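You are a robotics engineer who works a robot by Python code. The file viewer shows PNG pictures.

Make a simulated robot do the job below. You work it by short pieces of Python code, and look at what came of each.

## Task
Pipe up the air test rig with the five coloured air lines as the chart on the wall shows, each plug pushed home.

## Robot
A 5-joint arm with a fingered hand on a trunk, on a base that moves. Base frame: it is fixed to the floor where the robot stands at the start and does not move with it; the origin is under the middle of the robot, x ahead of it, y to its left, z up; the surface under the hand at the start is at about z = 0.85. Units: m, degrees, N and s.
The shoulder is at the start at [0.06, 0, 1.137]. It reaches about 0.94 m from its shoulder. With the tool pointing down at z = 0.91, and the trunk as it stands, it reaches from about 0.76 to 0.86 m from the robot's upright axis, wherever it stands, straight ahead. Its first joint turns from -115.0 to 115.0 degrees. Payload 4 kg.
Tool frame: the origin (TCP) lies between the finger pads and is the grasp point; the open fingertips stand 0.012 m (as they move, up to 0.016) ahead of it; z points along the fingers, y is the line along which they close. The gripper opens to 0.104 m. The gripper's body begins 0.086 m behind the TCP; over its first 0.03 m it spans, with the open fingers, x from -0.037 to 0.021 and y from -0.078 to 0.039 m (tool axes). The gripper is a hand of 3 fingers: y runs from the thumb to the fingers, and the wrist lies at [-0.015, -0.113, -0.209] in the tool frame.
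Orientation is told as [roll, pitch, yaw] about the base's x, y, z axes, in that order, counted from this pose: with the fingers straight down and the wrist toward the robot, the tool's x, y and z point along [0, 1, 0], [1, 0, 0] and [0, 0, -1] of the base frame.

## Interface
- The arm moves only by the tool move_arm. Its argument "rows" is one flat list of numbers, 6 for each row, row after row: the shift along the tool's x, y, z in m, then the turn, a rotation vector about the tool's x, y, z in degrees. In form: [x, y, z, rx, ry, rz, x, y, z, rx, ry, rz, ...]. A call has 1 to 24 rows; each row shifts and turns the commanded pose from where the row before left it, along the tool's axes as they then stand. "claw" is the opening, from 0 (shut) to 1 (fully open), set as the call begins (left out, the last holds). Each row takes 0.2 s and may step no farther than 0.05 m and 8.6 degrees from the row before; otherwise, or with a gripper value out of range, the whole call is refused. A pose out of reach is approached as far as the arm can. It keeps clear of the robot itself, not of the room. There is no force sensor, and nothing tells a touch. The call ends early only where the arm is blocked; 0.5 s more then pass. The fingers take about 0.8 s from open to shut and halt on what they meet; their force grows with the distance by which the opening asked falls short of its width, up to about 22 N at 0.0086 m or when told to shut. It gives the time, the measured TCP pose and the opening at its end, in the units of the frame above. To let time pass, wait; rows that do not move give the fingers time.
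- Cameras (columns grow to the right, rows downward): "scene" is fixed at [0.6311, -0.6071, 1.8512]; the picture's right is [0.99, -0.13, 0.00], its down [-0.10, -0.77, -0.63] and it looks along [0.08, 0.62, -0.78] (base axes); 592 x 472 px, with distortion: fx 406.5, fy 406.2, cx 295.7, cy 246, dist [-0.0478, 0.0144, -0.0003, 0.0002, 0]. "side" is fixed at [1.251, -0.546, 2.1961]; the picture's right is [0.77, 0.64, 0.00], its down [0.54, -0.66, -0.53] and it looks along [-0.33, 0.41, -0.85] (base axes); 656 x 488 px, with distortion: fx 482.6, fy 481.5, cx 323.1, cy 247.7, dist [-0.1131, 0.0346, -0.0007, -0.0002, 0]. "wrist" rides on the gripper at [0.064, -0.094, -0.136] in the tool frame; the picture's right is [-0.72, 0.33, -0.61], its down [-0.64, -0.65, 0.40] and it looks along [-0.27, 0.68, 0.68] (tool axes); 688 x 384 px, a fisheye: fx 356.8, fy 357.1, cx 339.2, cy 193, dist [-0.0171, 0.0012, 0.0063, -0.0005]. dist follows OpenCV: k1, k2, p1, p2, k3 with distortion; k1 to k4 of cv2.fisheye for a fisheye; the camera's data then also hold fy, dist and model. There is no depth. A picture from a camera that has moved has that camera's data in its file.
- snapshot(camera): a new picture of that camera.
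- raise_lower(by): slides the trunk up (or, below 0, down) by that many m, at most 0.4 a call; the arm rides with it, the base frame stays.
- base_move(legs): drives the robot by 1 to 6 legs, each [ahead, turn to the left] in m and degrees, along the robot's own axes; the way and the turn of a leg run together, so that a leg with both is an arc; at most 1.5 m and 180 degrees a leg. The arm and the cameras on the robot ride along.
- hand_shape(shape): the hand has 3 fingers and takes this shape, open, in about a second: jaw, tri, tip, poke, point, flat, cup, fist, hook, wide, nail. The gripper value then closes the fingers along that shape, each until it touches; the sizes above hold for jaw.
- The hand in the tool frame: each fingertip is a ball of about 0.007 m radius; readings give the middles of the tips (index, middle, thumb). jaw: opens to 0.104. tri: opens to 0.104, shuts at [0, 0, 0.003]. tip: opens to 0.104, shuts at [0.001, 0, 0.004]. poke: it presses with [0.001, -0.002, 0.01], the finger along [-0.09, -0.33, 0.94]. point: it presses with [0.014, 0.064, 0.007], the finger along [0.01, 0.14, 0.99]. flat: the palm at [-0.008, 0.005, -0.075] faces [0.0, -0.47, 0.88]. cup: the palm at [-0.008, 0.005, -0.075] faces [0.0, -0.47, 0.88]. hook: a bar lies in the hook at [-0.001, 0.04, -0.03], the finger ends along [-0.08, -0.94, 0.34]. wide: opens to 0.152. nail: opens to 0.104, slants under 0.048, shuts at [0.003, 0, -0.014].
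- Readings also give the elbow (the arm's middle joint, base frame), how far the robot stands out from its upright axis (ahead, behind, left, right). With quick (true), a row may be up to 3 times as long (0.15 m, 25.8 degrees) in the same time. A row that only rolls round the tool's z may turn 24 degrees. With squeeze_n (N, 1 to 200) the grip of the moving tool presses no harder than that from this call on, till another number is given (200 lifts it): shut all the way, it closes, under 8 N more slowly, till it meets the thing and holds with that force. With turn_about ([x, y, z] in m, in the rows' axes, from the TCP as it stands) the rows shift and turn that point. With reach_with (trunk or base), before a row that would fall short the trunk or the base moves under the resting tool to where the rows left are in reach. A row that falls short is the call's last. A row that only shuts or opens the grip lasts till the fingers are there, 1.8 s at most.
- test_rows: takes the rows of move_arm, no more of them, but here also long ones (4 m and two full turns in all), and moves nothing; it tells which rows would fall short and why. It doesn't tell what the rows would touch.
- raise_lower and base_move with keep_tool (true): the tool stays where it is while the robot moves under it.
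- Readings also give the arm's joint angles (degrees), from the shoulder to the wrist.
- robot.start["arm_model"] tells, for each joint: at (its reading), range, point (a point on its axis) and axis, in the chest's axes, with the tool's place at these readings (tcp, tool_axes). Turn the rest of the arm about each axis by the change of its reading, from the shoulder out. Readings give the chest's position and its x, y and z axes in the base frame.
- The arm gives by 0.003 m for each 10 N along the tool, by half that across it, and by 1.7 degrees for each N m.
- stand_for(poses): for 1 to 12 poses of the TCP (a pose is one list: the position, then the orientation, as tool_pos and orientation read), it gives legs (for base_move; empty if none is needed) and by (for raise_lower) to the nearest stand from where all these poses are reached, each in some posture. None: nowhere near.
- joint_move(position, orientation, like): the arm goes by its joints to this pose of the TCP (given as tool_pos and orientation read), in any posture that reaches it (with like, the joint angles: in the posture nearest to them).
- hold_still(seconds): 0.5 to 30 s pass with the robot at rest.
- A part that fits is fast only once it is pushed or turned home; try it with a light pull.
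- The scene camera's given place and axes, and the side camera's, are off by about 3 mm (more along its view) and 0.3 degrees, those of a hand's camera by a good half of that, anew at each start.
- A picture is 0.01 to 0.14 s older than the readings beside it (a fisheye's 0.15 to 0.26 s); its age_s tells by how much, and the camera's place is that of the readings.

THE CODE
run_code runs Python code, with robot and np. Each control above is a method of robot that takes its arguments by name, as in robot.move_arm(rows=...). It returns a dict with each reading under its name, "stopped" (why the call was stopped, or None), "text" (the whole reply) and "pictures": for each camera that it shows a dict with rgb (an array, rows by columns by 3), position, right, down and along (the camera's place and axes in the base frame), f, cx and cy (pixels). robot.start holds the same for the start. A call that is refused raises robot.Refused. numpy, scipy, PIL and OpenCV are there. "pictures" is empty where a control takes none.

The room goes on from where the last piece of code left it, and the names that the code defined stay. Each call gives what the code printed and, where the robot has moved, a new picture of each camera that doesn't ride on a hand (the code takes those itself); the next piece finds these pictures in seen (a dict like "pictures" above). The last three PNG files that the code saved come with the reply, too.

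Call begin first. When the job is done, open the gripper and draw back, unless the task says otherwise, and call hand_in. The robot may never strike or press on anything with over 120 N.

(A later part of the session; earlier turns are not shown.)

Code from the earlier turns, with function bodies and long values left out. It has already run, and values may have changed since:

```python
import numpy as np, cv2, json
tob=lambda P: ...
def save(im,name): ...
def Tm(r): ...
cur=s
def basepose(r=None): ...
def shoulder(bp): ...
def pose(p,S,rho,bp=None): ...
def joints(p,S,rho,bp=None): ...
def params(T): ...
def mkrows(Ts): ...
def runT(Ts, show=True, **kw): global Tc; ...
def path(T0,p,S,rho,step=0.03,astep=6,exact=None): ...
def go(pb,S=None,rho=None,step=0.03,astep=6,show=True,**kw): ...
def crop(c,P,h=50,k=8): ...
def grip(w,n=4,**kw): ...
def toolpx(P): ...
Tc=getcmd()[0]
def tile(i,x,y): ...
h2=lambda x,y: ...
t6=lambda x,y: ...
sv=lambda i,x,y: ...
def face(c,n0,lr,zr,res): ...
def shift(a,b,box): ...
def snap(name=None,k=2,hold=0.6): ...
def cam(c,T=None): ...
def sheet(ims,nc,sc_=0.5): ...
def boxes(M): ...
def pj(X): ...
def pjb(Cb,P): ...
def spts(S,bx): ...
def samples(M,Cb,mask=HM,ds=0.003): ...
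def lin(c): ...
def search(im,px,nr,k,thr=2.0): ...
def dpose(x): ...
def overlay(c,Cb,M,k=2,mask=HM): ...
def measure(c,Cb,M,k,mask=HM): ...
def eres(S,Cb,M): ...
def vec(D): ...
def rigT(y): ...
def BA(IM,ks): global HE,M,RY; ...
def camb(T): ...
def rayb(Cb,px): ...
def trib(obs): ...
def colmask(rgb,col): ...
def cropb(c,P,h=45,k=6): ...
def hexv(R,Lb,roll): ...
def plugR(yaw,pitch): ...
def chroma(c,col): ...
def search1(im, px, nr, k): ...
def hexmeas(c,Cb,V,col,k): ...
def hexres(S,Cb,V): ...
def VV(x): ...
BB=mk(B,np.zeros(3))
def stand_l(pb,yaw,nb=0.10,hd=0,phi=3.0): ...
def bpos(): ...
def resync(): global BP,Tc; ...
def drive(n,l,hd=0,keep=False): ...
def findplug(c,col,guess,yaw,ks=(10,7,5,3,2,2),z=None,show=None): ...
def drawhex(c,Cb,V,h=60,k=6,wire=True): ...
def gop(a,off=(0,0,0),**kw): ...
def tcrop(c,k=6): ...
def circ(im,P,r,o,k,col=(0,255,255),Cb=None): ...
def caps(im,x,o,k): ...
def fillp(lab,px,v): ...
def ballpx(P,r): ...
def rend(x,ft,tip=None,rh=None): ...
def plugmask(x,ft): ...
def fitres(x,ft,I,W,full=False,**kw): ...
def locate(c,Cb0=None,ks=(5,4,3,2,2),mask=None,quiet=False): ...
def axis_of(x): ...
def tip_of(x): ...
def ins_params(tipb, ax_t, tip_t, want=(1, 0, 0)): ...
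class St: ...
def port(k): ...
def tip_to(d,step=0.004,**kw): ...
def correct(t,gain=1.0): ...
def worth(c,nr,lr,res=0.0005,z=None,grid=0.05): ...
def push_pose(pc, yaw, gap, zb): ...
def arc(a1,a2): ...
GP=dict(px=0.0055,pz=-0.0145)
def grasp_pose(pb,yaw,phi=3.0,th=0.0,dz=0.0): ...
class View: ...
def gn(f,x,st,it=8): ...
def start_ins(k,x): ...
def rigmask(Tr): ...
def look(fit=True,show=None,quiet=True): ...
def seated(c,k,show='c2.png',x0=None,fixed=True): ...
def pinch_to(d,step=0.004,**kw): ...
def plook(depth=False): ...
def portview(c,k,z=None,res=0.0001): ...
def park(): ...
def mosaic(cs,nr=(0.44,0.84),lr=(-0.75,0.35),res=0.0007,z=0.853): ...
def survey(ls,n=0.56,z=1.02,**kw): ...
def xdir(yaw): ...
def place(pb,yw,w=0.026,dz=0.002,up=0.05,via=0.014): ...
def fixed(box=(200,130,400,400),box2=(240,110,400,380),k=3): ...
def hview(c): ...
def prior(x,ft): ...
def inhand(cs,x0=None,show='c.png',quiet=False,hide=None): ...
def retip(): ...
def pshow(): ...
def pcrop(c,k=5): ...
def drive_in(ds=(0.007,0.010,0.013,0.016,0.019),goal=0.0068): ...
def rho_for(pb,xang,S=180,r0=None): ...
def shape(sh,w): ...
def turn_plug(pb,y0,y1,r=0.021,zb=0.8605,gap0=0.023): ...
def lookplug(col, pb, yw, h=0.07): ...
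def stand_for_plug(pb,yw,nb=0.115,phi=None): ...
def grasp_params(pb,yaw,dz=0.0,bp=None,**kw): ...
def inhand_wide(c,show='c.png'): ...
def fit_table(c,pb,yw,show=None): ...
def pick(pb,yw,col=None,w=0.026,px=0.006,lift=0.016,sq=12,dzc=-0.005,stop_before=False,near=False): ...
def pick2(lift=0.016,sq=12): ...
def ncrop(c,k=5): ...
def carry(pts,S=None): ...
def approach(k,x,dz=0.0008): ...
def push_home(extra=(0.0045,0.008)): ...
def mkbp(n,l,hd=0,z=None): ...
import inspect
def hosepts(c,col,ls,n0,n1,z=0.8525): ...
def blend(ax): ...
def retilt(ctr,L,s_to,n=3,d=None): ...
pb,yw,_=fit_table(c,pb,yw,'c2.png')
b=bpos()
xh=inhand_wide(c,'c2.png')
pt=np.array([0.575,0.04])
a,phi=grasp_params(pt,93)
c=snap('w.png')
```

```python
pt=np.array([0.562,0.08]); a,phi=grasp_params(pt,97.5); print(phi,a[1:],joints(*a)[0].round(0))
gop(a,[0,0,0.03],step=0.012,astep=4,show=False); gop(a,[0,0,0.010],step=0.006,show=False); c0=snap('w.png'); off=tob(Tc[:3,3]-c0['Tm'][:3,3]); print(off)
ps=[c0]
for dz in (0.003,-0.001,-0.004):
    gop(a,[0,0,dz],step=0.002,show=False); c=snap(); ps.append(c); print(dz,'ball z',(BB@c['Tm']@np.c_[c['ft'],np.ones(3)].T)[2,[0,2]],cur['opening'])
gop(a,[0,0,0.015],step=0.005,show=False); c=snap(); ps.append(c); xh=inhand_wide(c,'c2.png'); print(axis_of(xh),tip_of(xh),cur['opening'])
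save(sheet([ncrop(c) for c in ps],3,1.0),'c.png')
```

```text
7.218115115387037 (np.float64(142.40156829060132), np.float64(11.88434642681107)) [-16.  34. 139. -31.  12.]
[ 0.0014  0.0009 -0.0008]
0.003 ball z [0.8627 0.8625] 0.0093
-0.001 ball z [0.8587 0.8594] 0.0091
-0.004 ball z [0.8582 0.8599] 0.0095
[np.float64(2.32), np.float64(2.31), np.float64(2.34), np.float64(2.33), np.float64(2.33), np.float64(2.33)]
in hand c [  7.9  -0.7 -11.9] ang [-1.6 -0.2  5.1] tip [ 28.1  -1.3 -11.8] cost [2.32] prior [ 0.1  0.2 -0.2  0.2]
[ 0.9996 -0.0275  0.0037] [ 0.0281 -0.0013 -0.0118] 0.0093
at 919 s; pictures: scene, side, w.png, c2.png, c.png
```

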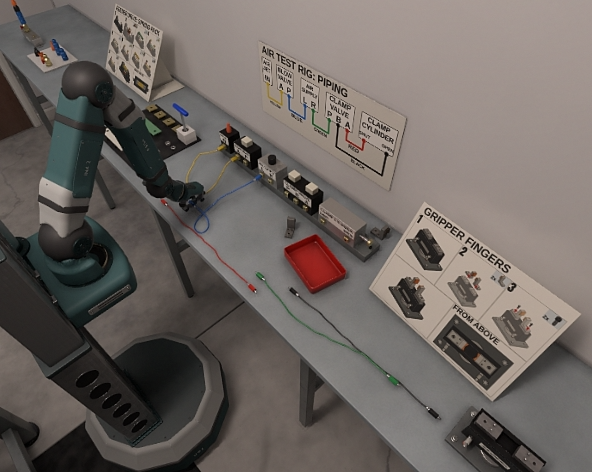

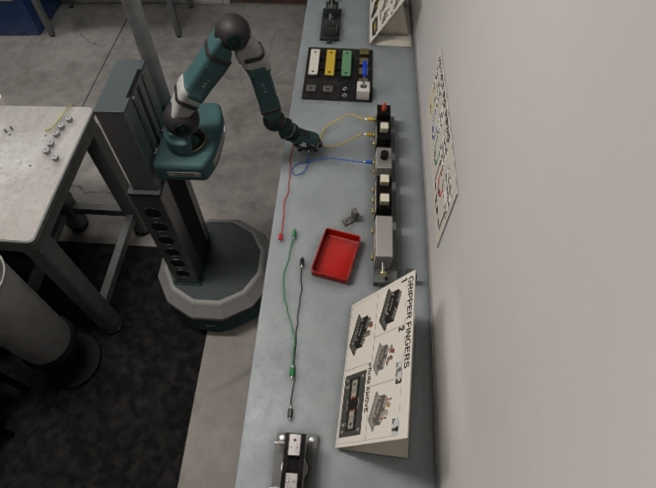

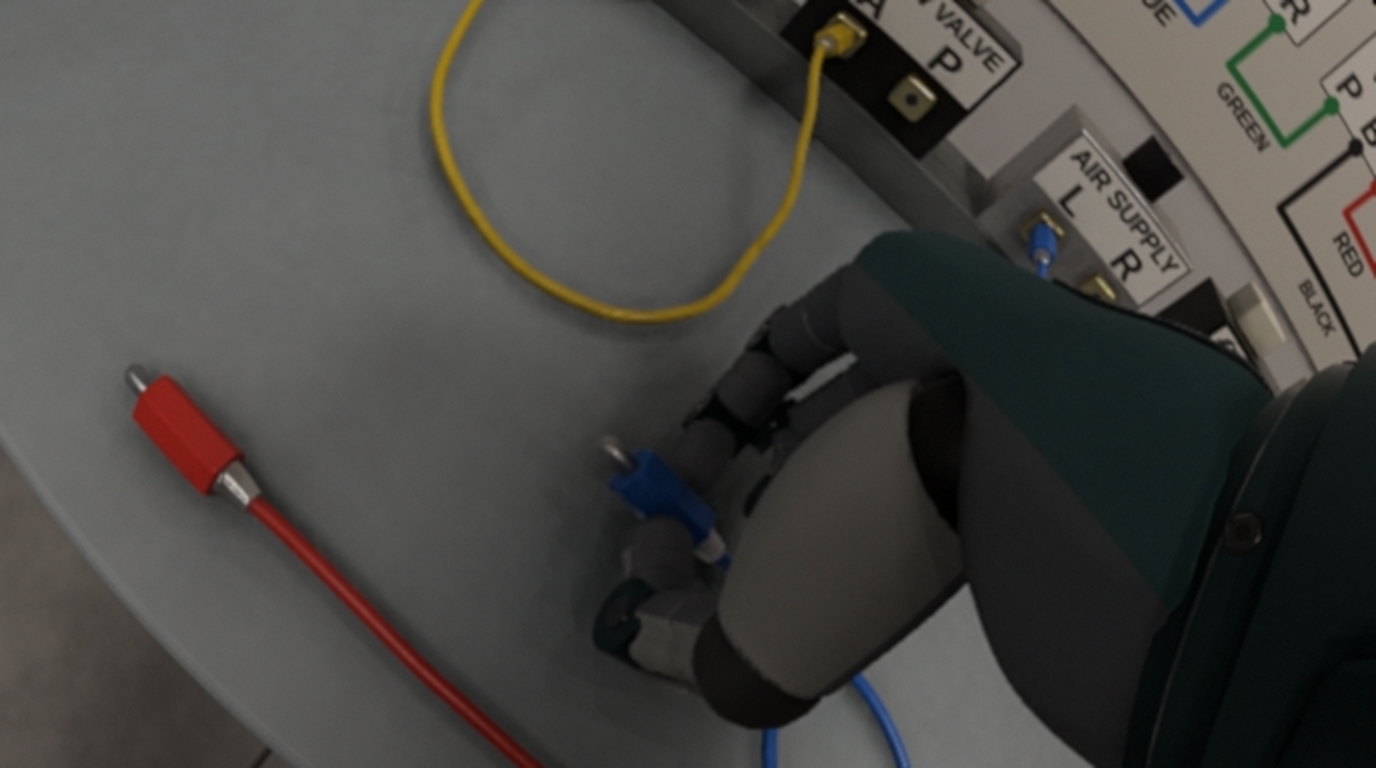

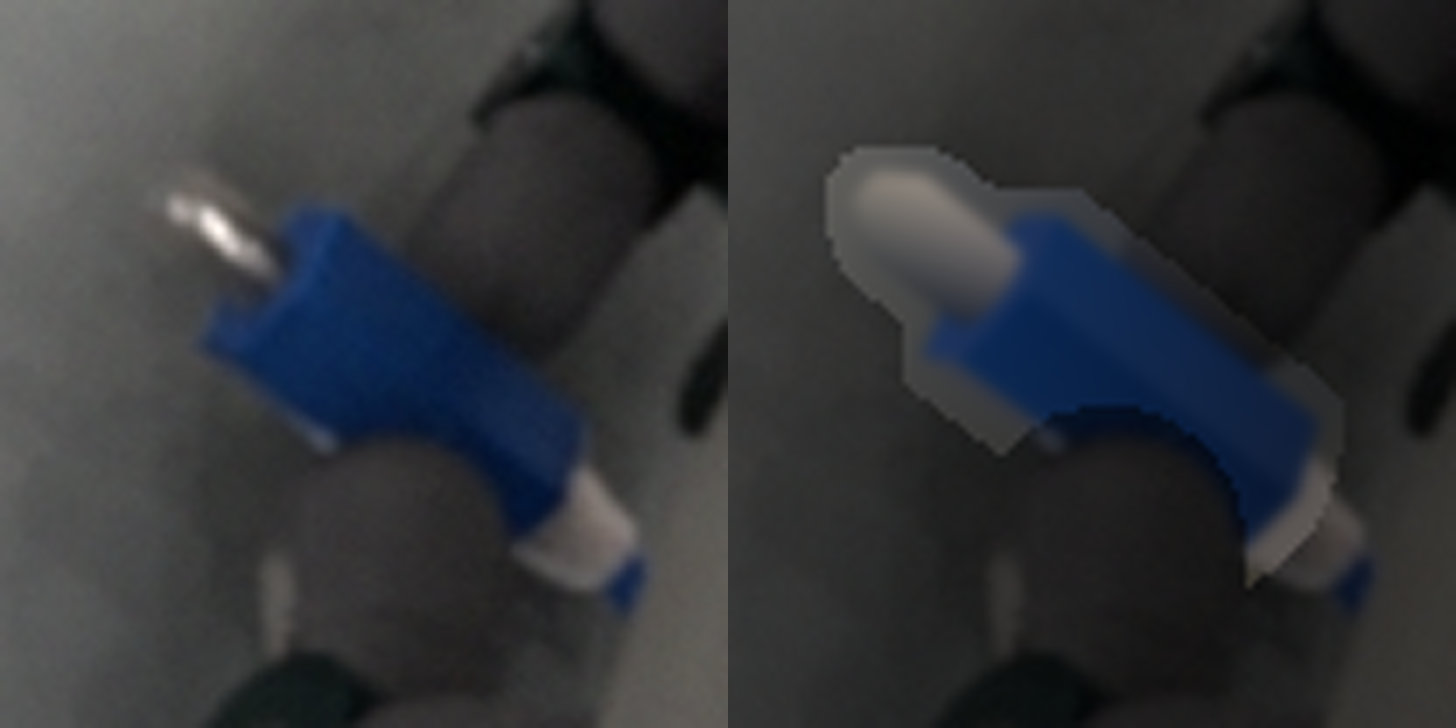

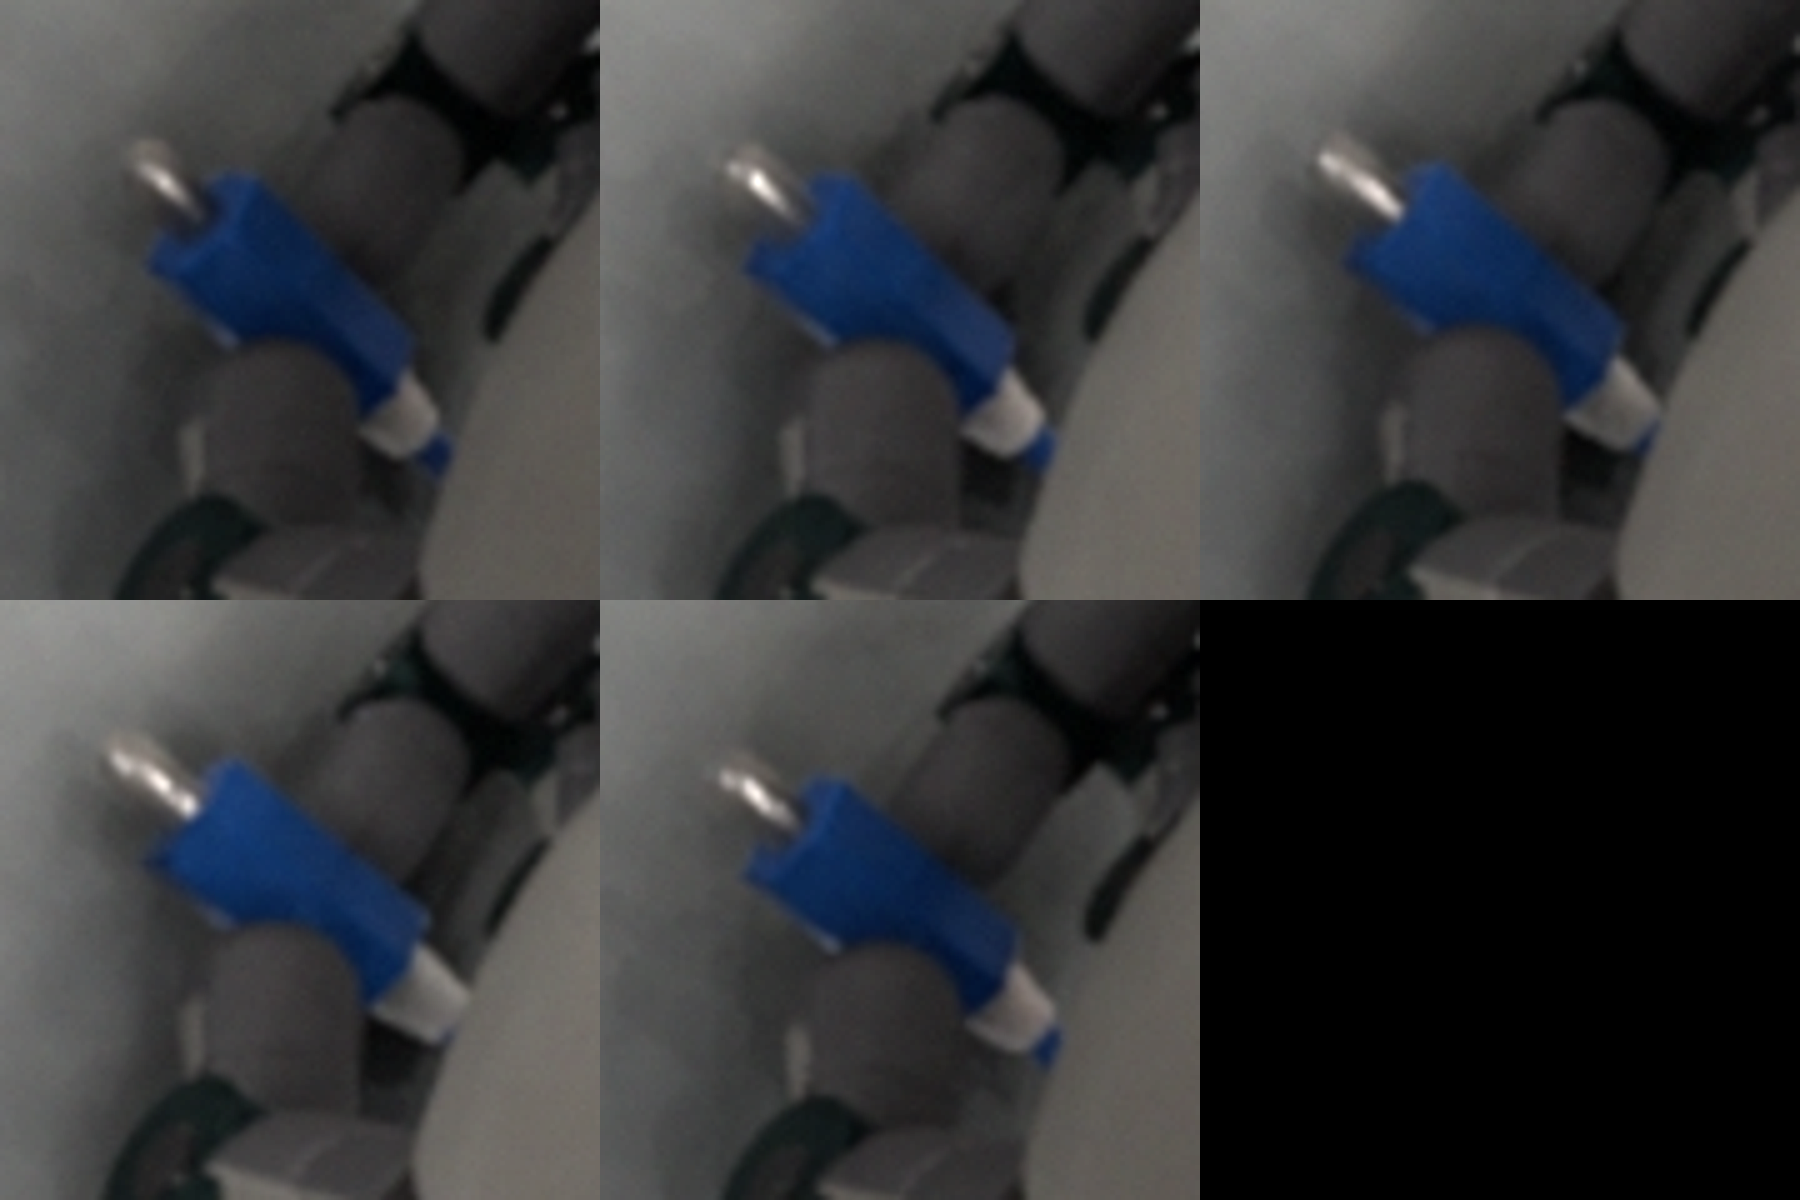

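```python
carry([([0.58,0.08,0.94],75,155),([0.64,0.085,1.04],15,178),([0.68,0.09,1.05],3,180)])
fixed()
```

```text
at 929 s; pictures: scene, side, f.png
```

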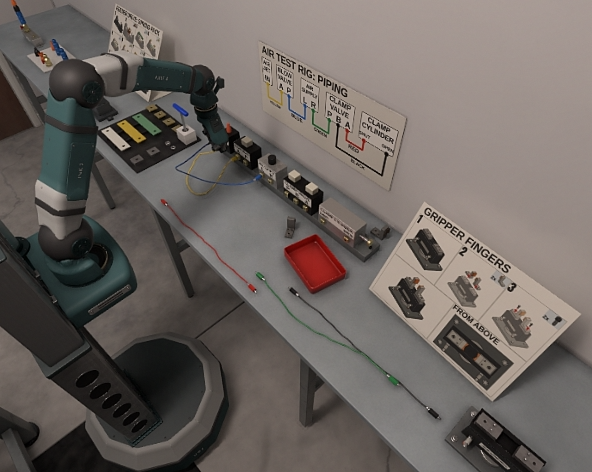

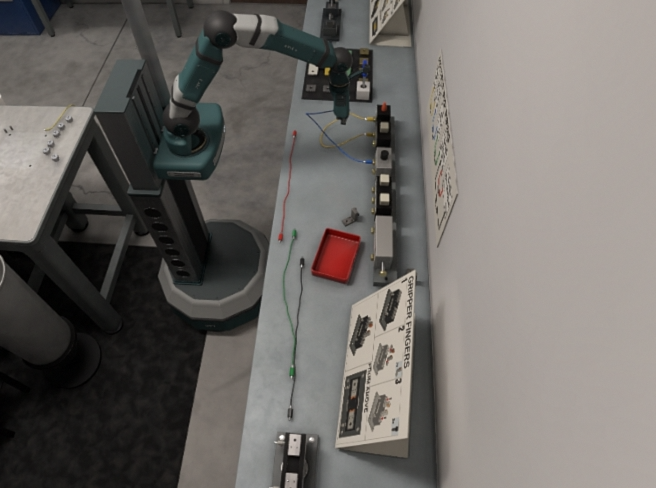

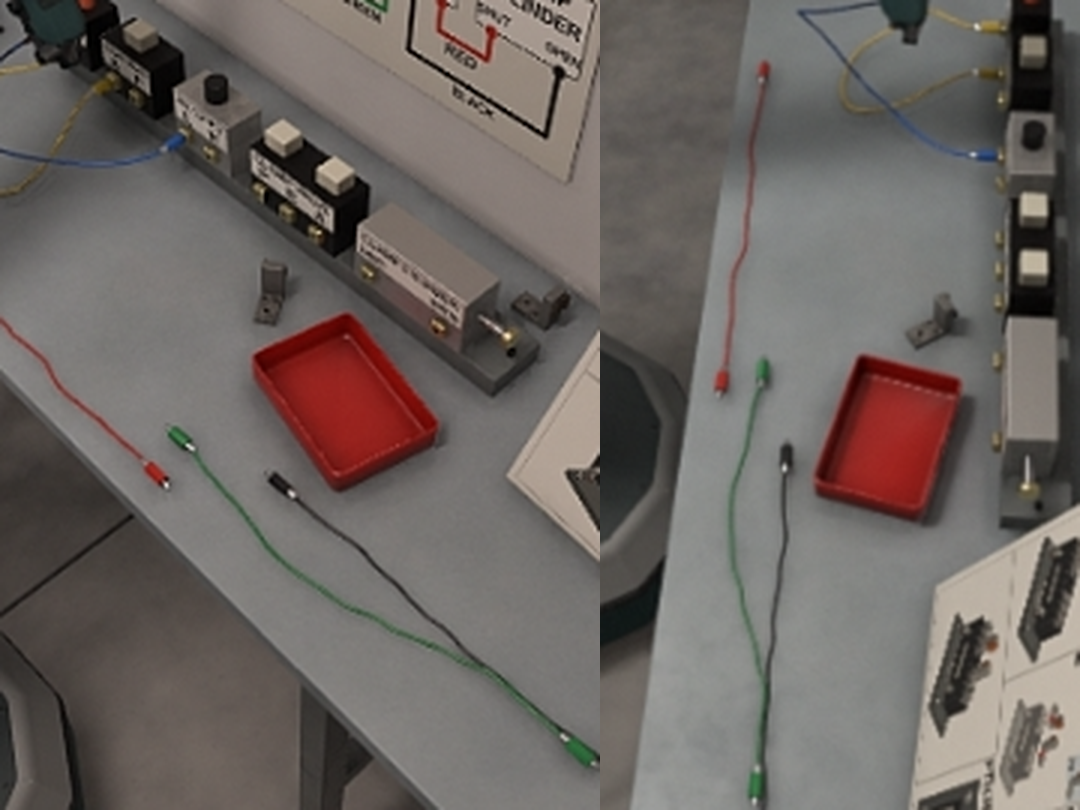

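```python
carry([([0.70,0.089,0.96],3,180),([0.72,0.089,0.897],2,179)])
c=snap('w.png'); xh=inhand_wide(c); print(axis_of(xh),tip_of(xh),c['ft'])
ok=approach('bP',xh); print(ok)
if ok:
    tip_to(0.001,0.003); look(); tip_to(0.004,0.002); look(show='c2.png')
pshow()
```

```text
[np.float64(3.41), np.float64(3.38), np.float64(3.42), np.float64(3.62), np.float64(4.21), np.float64(4.16)]
in hand c [  9.6  -1.4 -15.4] ang [-15.9  15.3  49.3] tip [ 28.3  -6.8 -20.7] cost [3.54] prior [ 0.8 -0.5 -1.9  1.6]
[ 0.9275 -0.2648 -0.264 ] [ 0.0283 -0.0068 -0.0207] [[ 0.0042  0.0112 -0.0138]
 [-0.0086 -0.0021 -0.0577]
 [ 0.0043 -0.0129 -0.0148]]
end joints (array([-11.2556,  58.7013,  64.6394,  60.444 , 105.7273]), np.float64(0.6262162657558079)) (np.float64(183.7847448264033), np.float64(105.7273289538031))
loc n 151 med 0.37 vs reading [0.8405 0.2638 0.1258] [-0.07  0.01  0.01]
in hand c [  9.6  -1.5 -15.5] ang [-15.9  15.3  49.3] tip [ 28.4  -6.8 -20.8] cost [2.94] prior [ 0.7 -0.5 -1.9  1.6]
cmd d -26.0 tip-port [-28.8   0.8   1.6] rigid [-28.9   0.8   1.5] yaw,pitch [ 0.2 17.5] in hand [ 28.4  -6.8 -20.8] open 0.0094 ft [  4.2  11.2 -13.8   4.3 -12.9 -14.8]
cmd d -15.0 tip-port [-13.6  -0.5   0.4] rigid [-13.6  -0.5   0.4] yaw,pitch [ 0.1 17.6] in hand [ 28.4  -6.8 -20.8] open 0.0094 ft [  4.2  11.2 -13.8   4.3 -12.9 -14.8]
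cmd d -6.5 tip-port [-4.7 -1.1  1. ] rigid [-5.1 -0.9  0.4] yaw,pitch [-0.3 17.9] in hand [ 28.7  -7.  -21.5] open 0.0094 ft [  4.2  11.2 -13.8   4.3 -12.9 -14.8]
cmd d -6.5 tip-port [-6.4  0.7  2. ] rigid [-6.8  1.   1.4] yaw,pitch [-0.3 17.9] in hand [ 28.7  -7.  -21.4] open 0.0094 ft [  4.2  11.2 -13.8   4.3 -12.9 -14.8]
cmd d -6.5 tip-port [-7.   1.9  0.1] rigid [-7.2  2.1 -0.4] yaw,pitch [-0.4 18.1] in hand [ 28.5  -7.  -21.4] open 0.0094 ft [  4.2  11.2 -13.8   4.3 -12.9 -14.8]
cmd d -6.5 tip-port [-5.6 -0.6  1.7] rigid [-5.8 -0.4  1.2] yaw,pitch [-0.4 18.1] in hand [ 28.5  -7.  -21.4] open 0.0094 ft [  4.2  11.2 -13.8   4.3 -12.9 -14.8]
True
cmd d 1.0 tip-port [ -0.2  -3.1 -10.4] rigid [ 0.4 -0.9  1.4] yaw,pitch [-7.5 -8.3] in hand [ 28.7   1.9 -12.6] open 0.0085 ft [  3.   10.2 -14.2   2.1 -11.6 -14.9]
cmd d 4.0 tip-port [ -0.6  -3.7 -13.5] rigid [ 1.9 -1.1  0. ] yaw,pitch [ -9.  -11.4] in hand [ 27.1   3.4 -11.4] open 0.0084 ft [  4.4  10.7 -13.7   2.  -11.3 -16. ]
at 948 s; pictures: scene, side, w.png, c2.png, c.png
```

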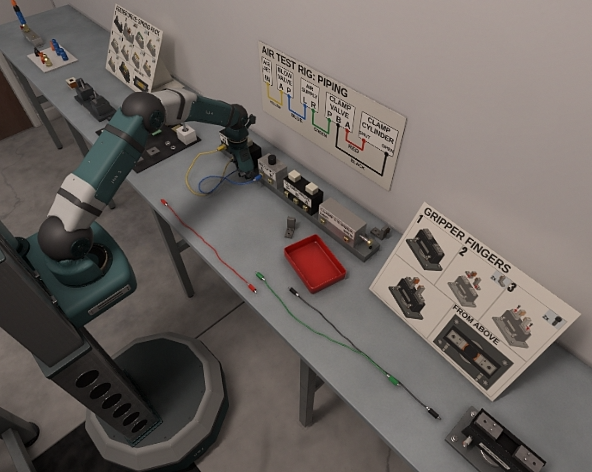

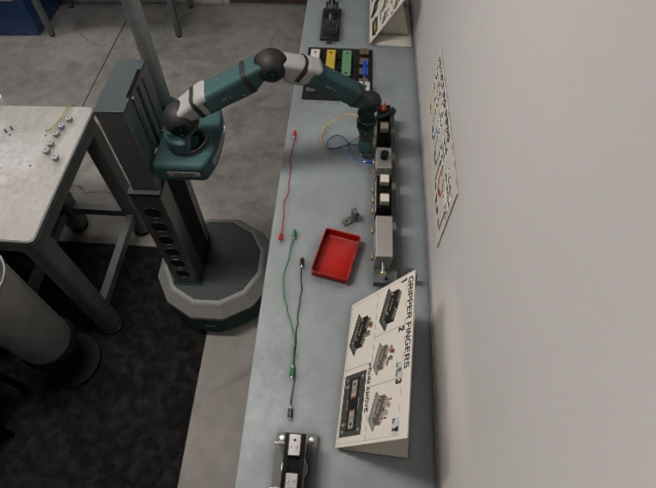

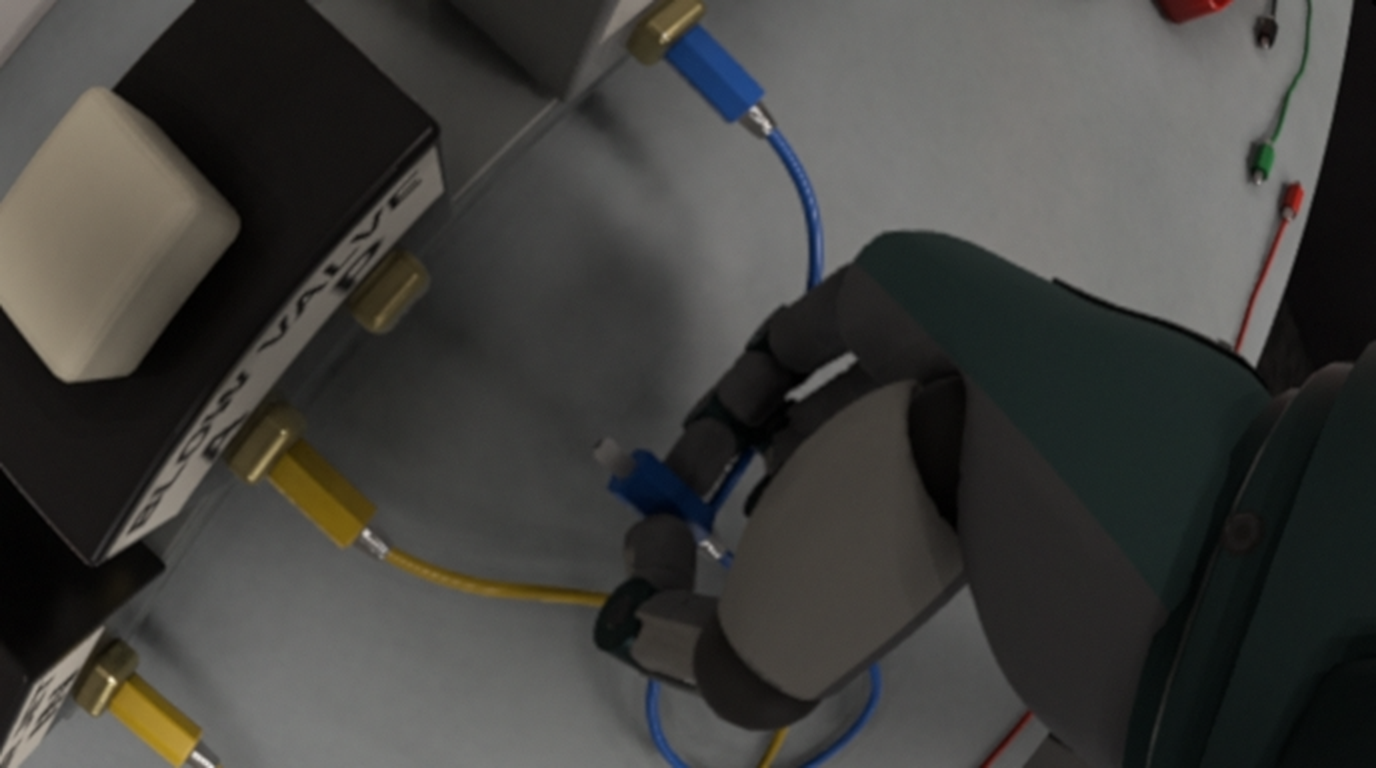

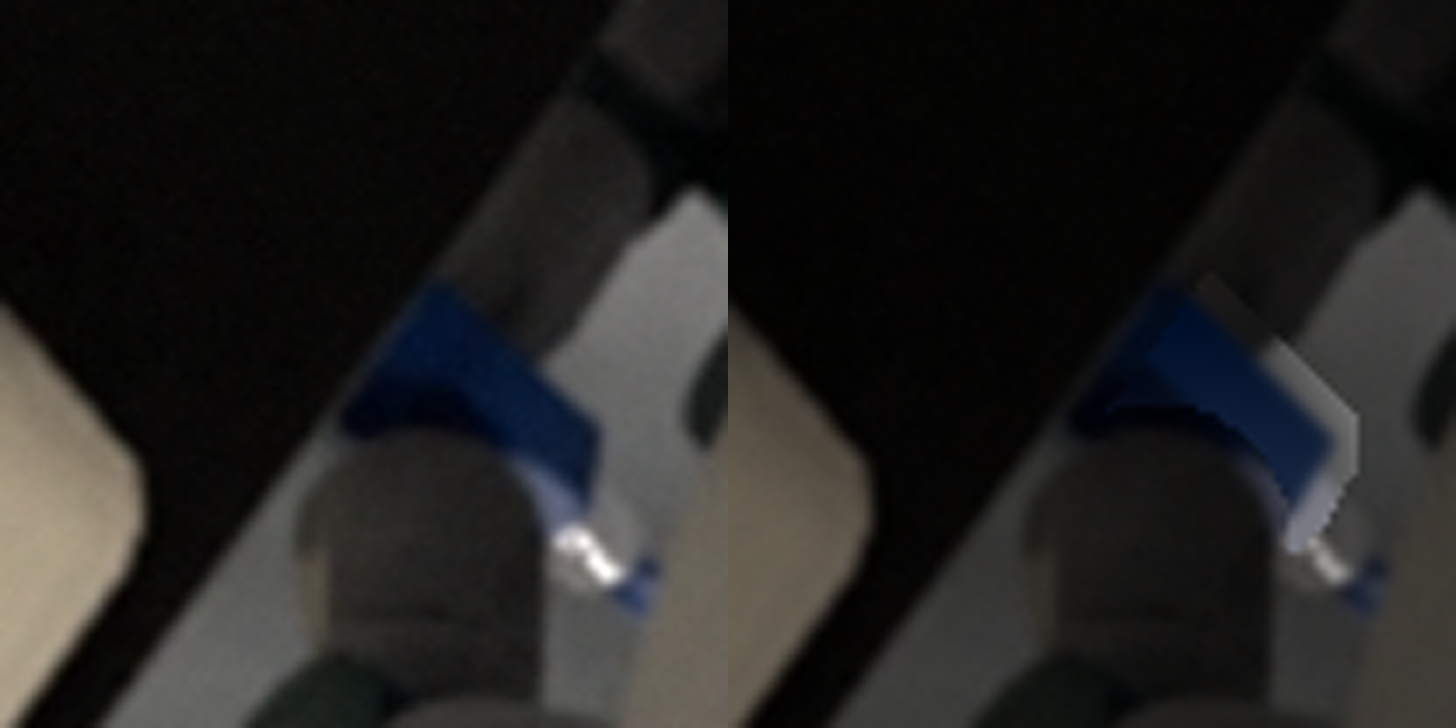

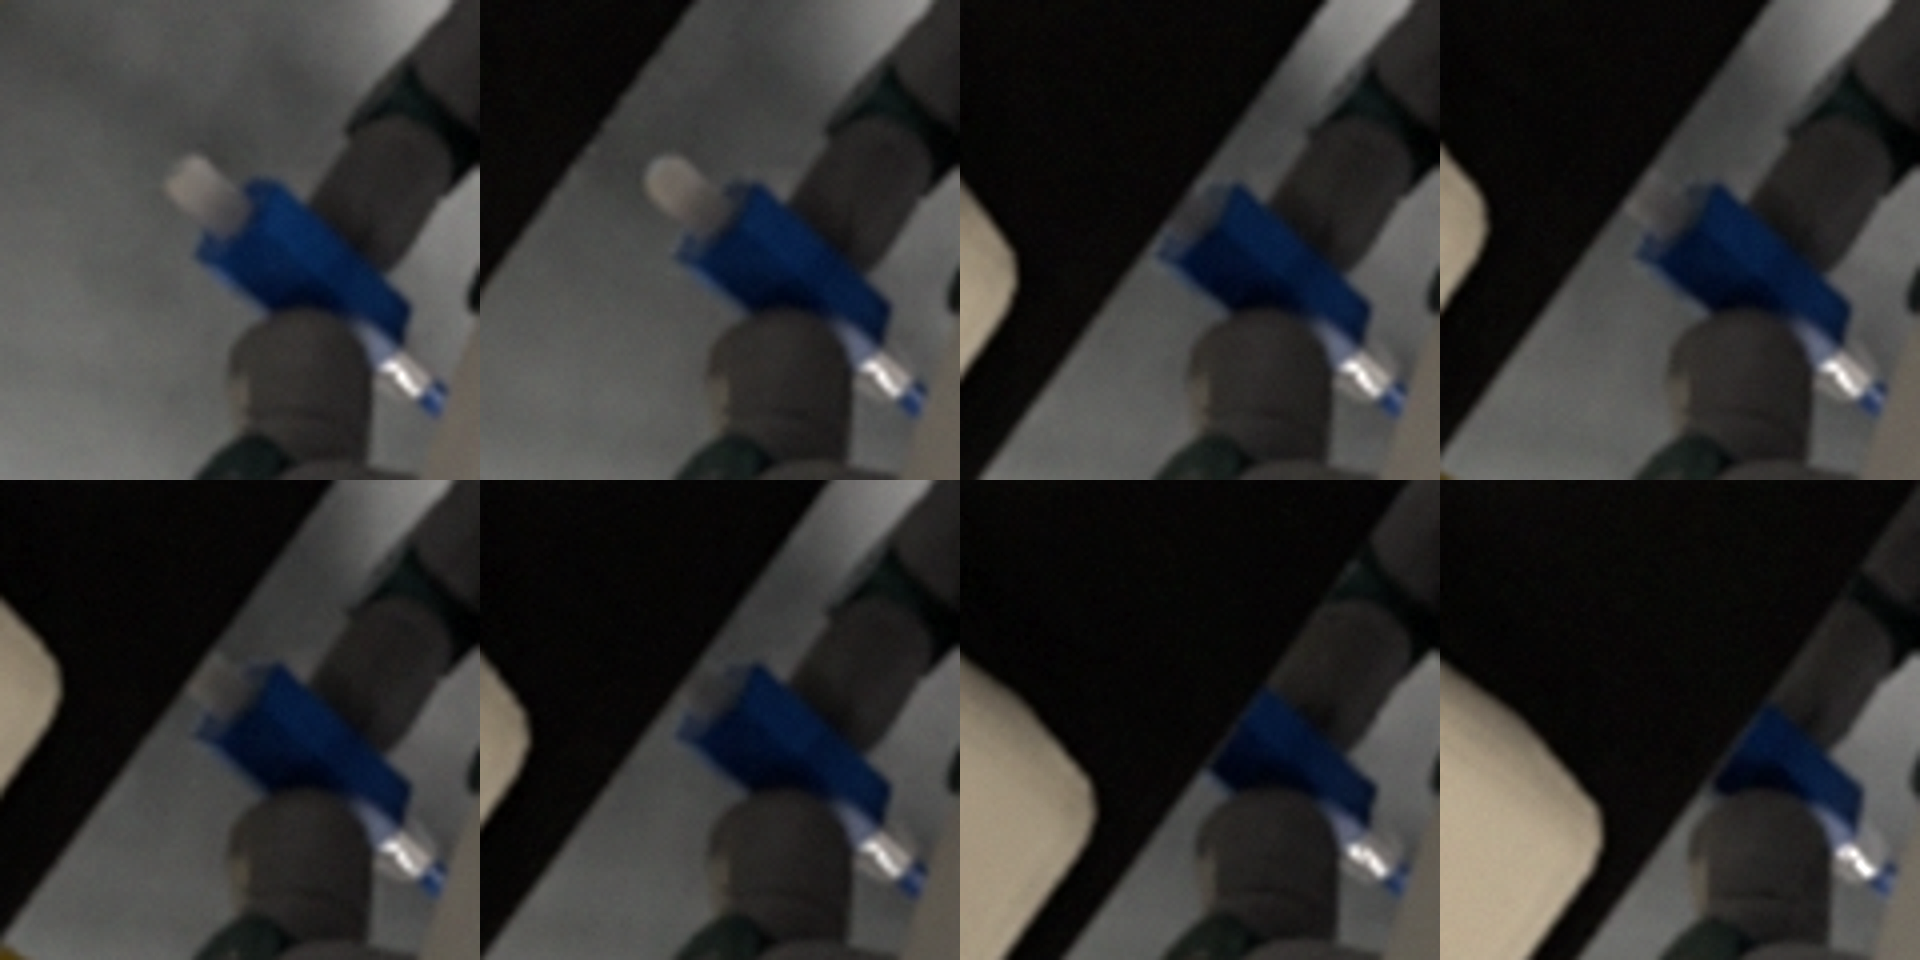

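```python
tip_to(-0.008,0.004); tip_to(-0.04,0.008)
carry([([0.69,0.07,0.96],3,180),([0.66,0.0,1.0],-5,180)])
c=snap('w.png')
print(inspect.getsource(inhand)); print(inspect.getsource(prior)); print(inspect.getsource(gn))
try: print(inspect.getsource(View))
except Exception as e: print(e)
x0=np.array([0.0079,-0.0007,-0.0119,np.radians(-1.6),0,np.radians(5)])
xa=inhand(c,x0,show='c.png'); xb=inhand(c,xh,show='c2.png')
```

```text
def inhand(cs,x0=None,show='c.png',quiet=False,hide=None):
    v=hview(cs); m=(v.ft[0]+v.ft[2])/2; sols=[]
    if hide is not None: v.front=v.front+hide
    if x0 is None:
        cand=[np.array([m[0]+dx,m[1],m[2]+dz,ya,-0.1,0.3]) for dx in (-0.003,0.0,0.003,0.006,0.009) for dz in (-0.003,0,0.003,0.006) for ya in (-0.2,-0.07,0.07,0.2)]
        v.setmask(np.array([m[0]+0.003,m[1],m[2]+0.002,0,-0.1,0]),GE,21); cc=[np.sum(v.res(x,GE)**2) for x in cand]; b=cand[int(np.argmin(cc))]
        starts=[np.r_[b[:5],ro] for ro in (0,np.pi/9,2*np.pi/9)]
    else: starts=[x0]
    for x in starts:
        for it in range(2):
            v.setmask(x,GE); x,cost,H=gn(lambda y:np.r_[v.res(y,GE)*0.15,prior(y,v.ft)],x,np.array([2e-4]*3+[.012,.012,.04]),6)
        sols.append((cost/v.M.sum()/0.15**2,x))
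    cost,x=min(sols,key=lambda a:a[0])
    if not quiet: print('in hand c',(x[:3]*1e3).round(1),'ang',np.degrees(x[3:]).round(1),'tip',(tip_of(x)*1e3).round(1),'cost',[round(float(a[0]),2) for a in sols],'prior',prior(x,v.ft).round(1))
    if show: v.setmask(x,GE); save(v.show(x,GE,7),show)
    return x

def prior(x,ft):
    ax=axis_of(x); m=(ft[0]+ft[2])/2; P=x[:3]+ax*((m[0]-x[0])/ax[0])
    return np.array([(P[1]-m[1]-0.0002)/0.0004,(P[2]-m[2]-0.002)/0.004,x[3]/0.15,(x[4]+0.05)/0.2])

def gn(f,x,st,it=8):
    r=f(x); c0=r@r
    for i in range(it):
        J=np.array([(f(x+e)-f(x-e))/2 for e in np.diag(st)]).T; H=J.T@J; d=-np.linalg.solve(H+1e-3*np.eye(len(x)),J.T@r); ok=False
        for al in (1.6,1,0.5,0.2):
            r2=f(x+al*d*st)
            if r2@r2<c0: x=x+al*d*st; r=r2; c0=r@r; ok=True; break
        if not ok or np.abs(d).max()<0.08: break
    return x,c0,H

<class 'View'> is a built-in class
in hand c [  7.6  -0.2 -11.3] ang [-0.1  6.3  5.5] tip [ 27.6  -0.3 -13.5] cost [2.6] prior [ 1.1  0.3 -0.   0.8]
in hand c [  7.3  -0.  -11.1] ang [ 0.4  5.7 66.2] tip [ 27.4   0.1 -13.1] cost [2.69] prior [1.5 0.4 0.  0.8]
at 955 s; pictures: scene, side, w.png, c.png, c2.png
```

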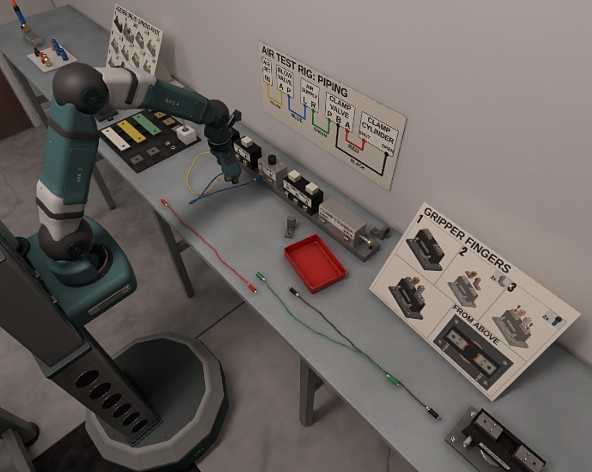

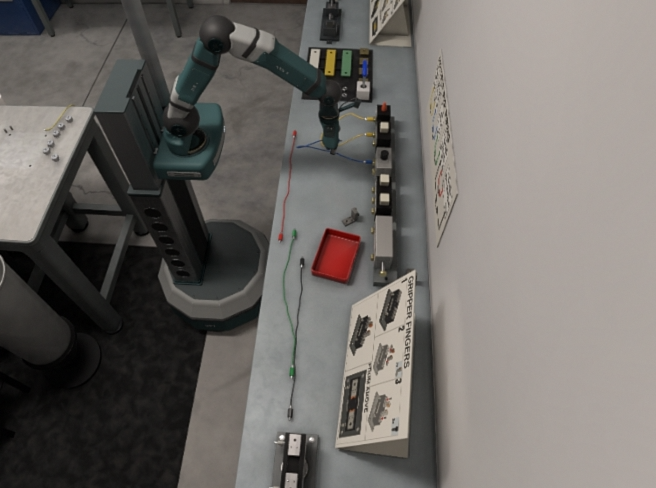

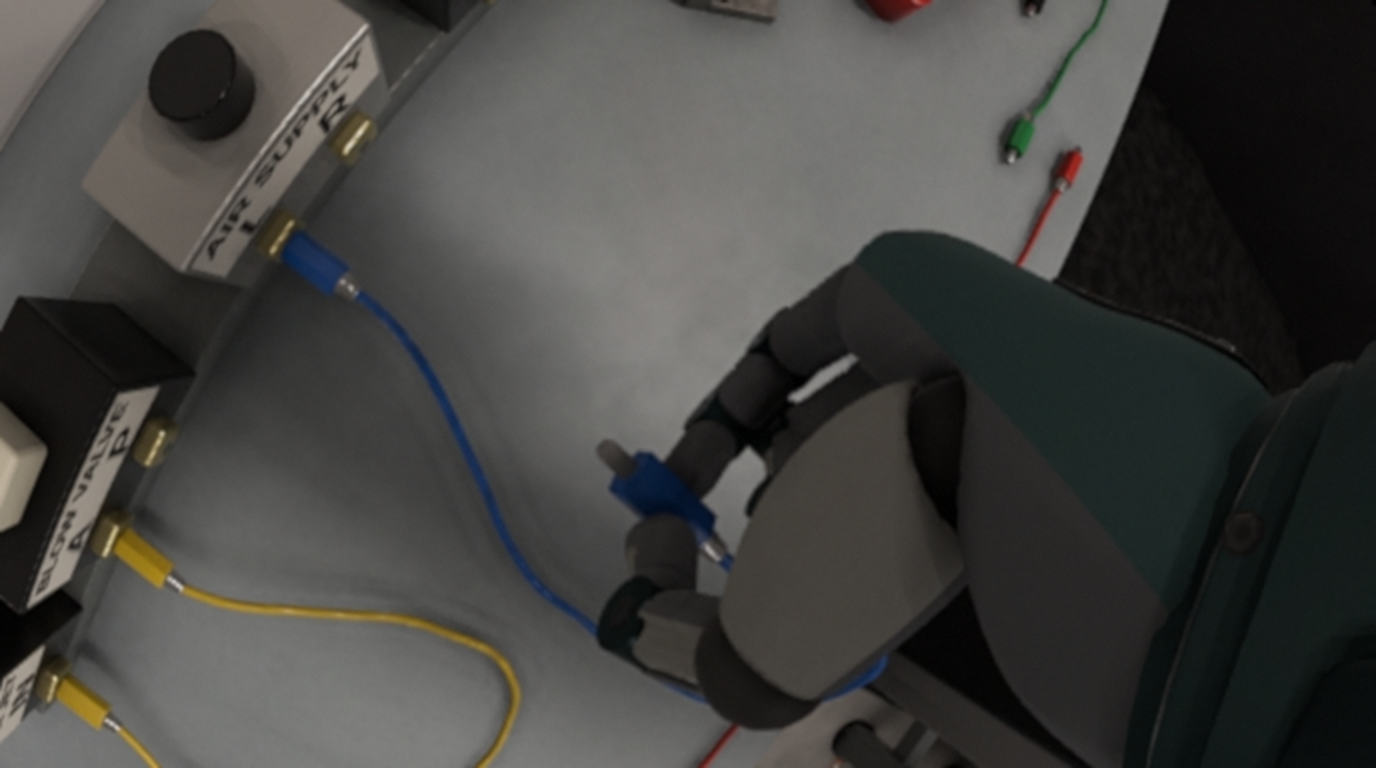

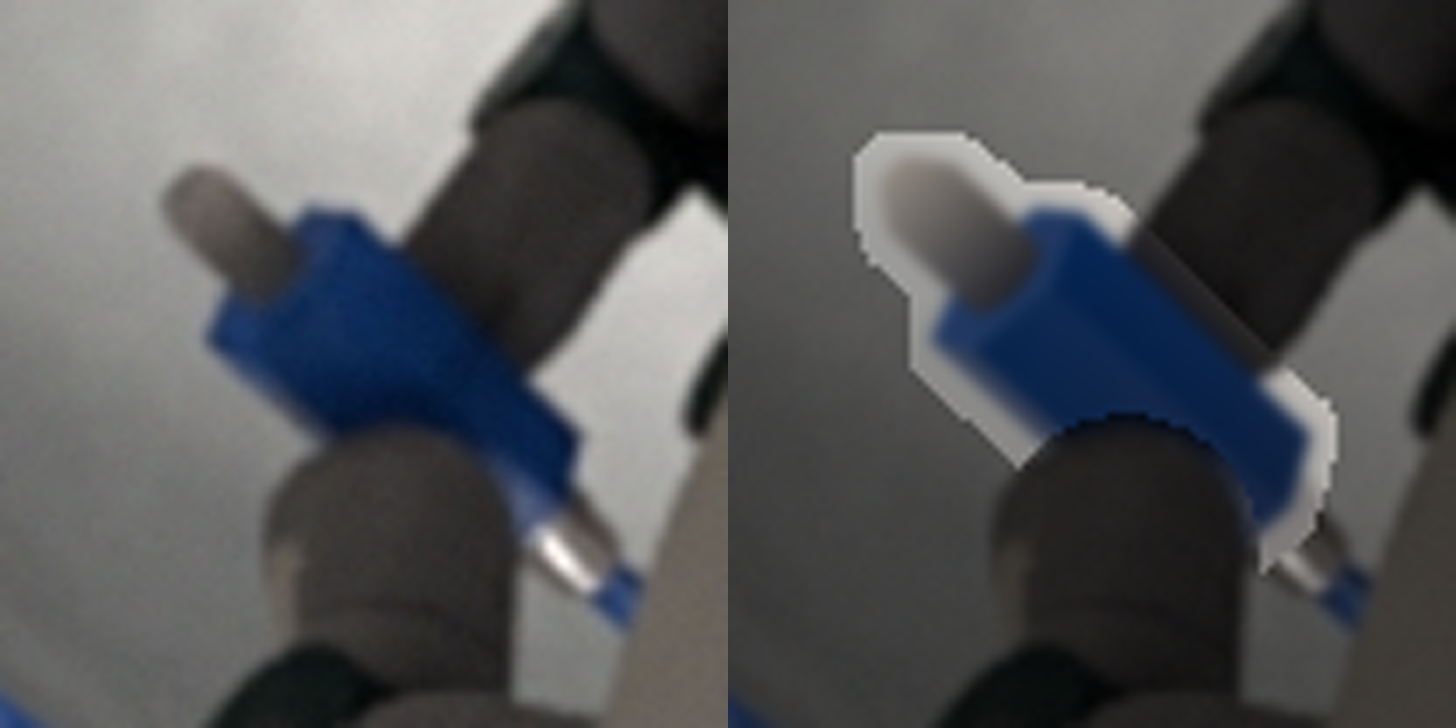

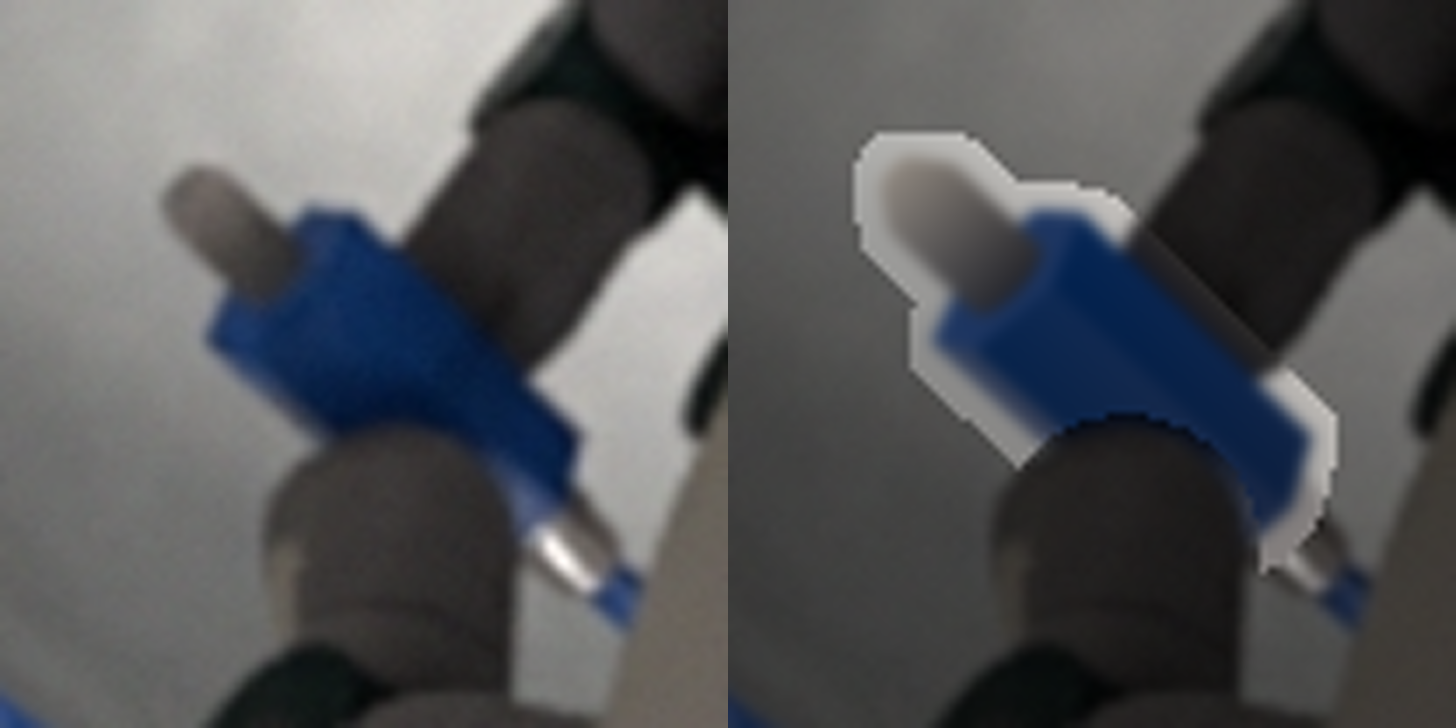

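```python
XP=dict(x=None)
def prior(x,ft):
    ax=axis_of(x); m=(ft[0]+ft[2])/2; P=x[:3]+ax*((m[0]-x[0])/ax[0])
    return np.array([(P[1]-m[1]-0.0002)/0.0005,(P[2]-m[2]-0.003)/0.0015,(x[3]+0.02)/0.04,(x[4]-0.03)/0.2])
xh=inhand(c,xa,show=None)
carry([([0.66,0.10,1.0],5,180),([0.67,0.19,0.98],10,180)])
fixed(box=(140,110,340,300),box2=(260,80,420,270),k=4)
```

```text
in hand c [  7.4  -0.  -11.1] ang [0.2 5.7 5.7] tip [ 27.5   0.  -13.1] cost [2.62] prior [1.2 0.3 0.6 0.4]
at 959 s; pictures: scene, side, f.png
```

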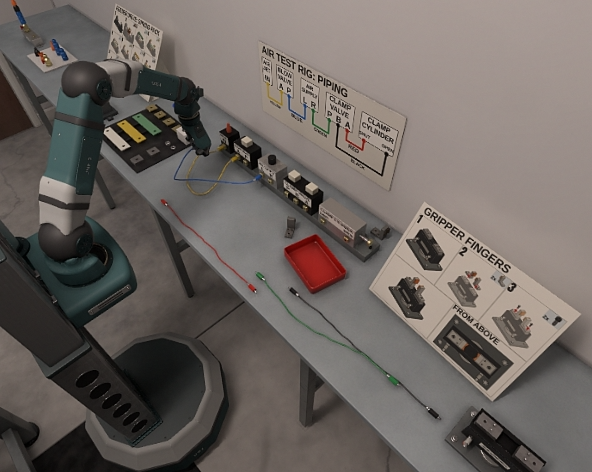

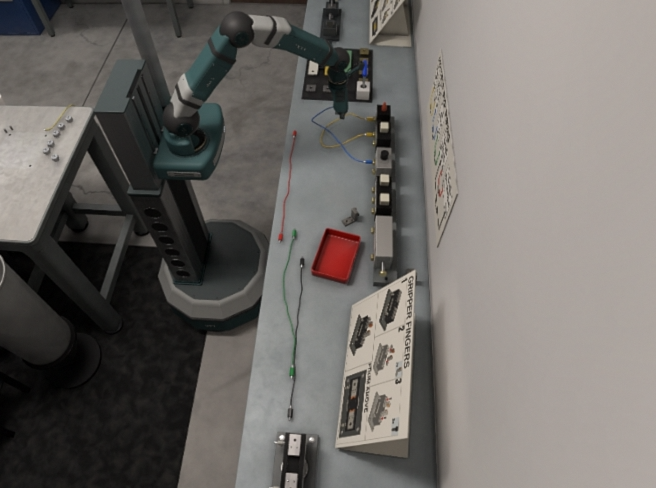

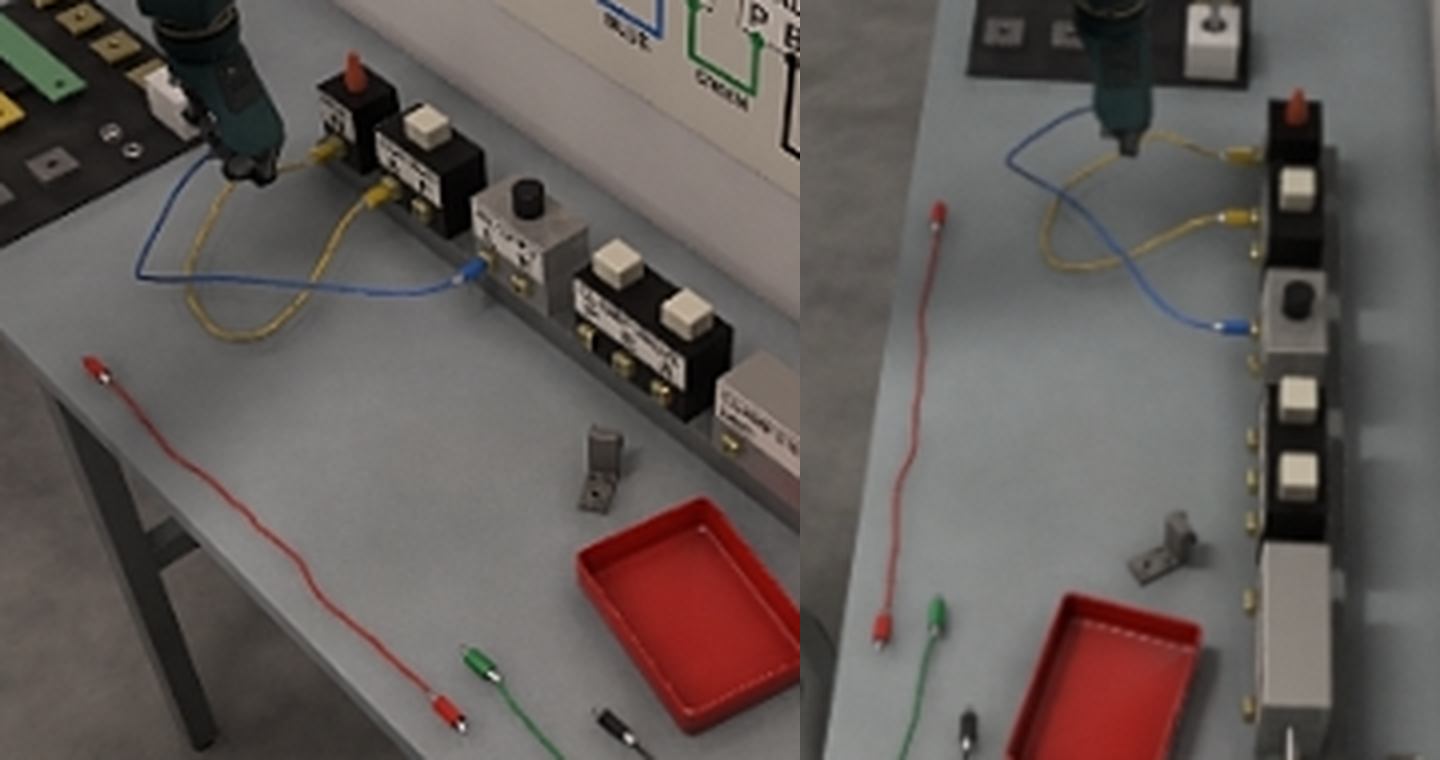

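```python
carry([([0.66,0.19,0.935],10,180),([0.68,0.12,0.925],5,180),([0.715,0.089,0.90],2,180)])
c=snap('w.png'); xh=inhand(c,xh,show='c.png')
fixed(box=(140,110,340,300),box2=(260,80,420,270),k=4)
```

```text
in hand c [  7.6  -0.4 -11.4] ang [-0.6  8.3  4.9] tip [ 27.6  -0.6 -14.3] cost [2.44] prior [0.6 0.2 0.2 0.6]
at 963 s; pictures: scene, side, w.png, c.png, f.png
```

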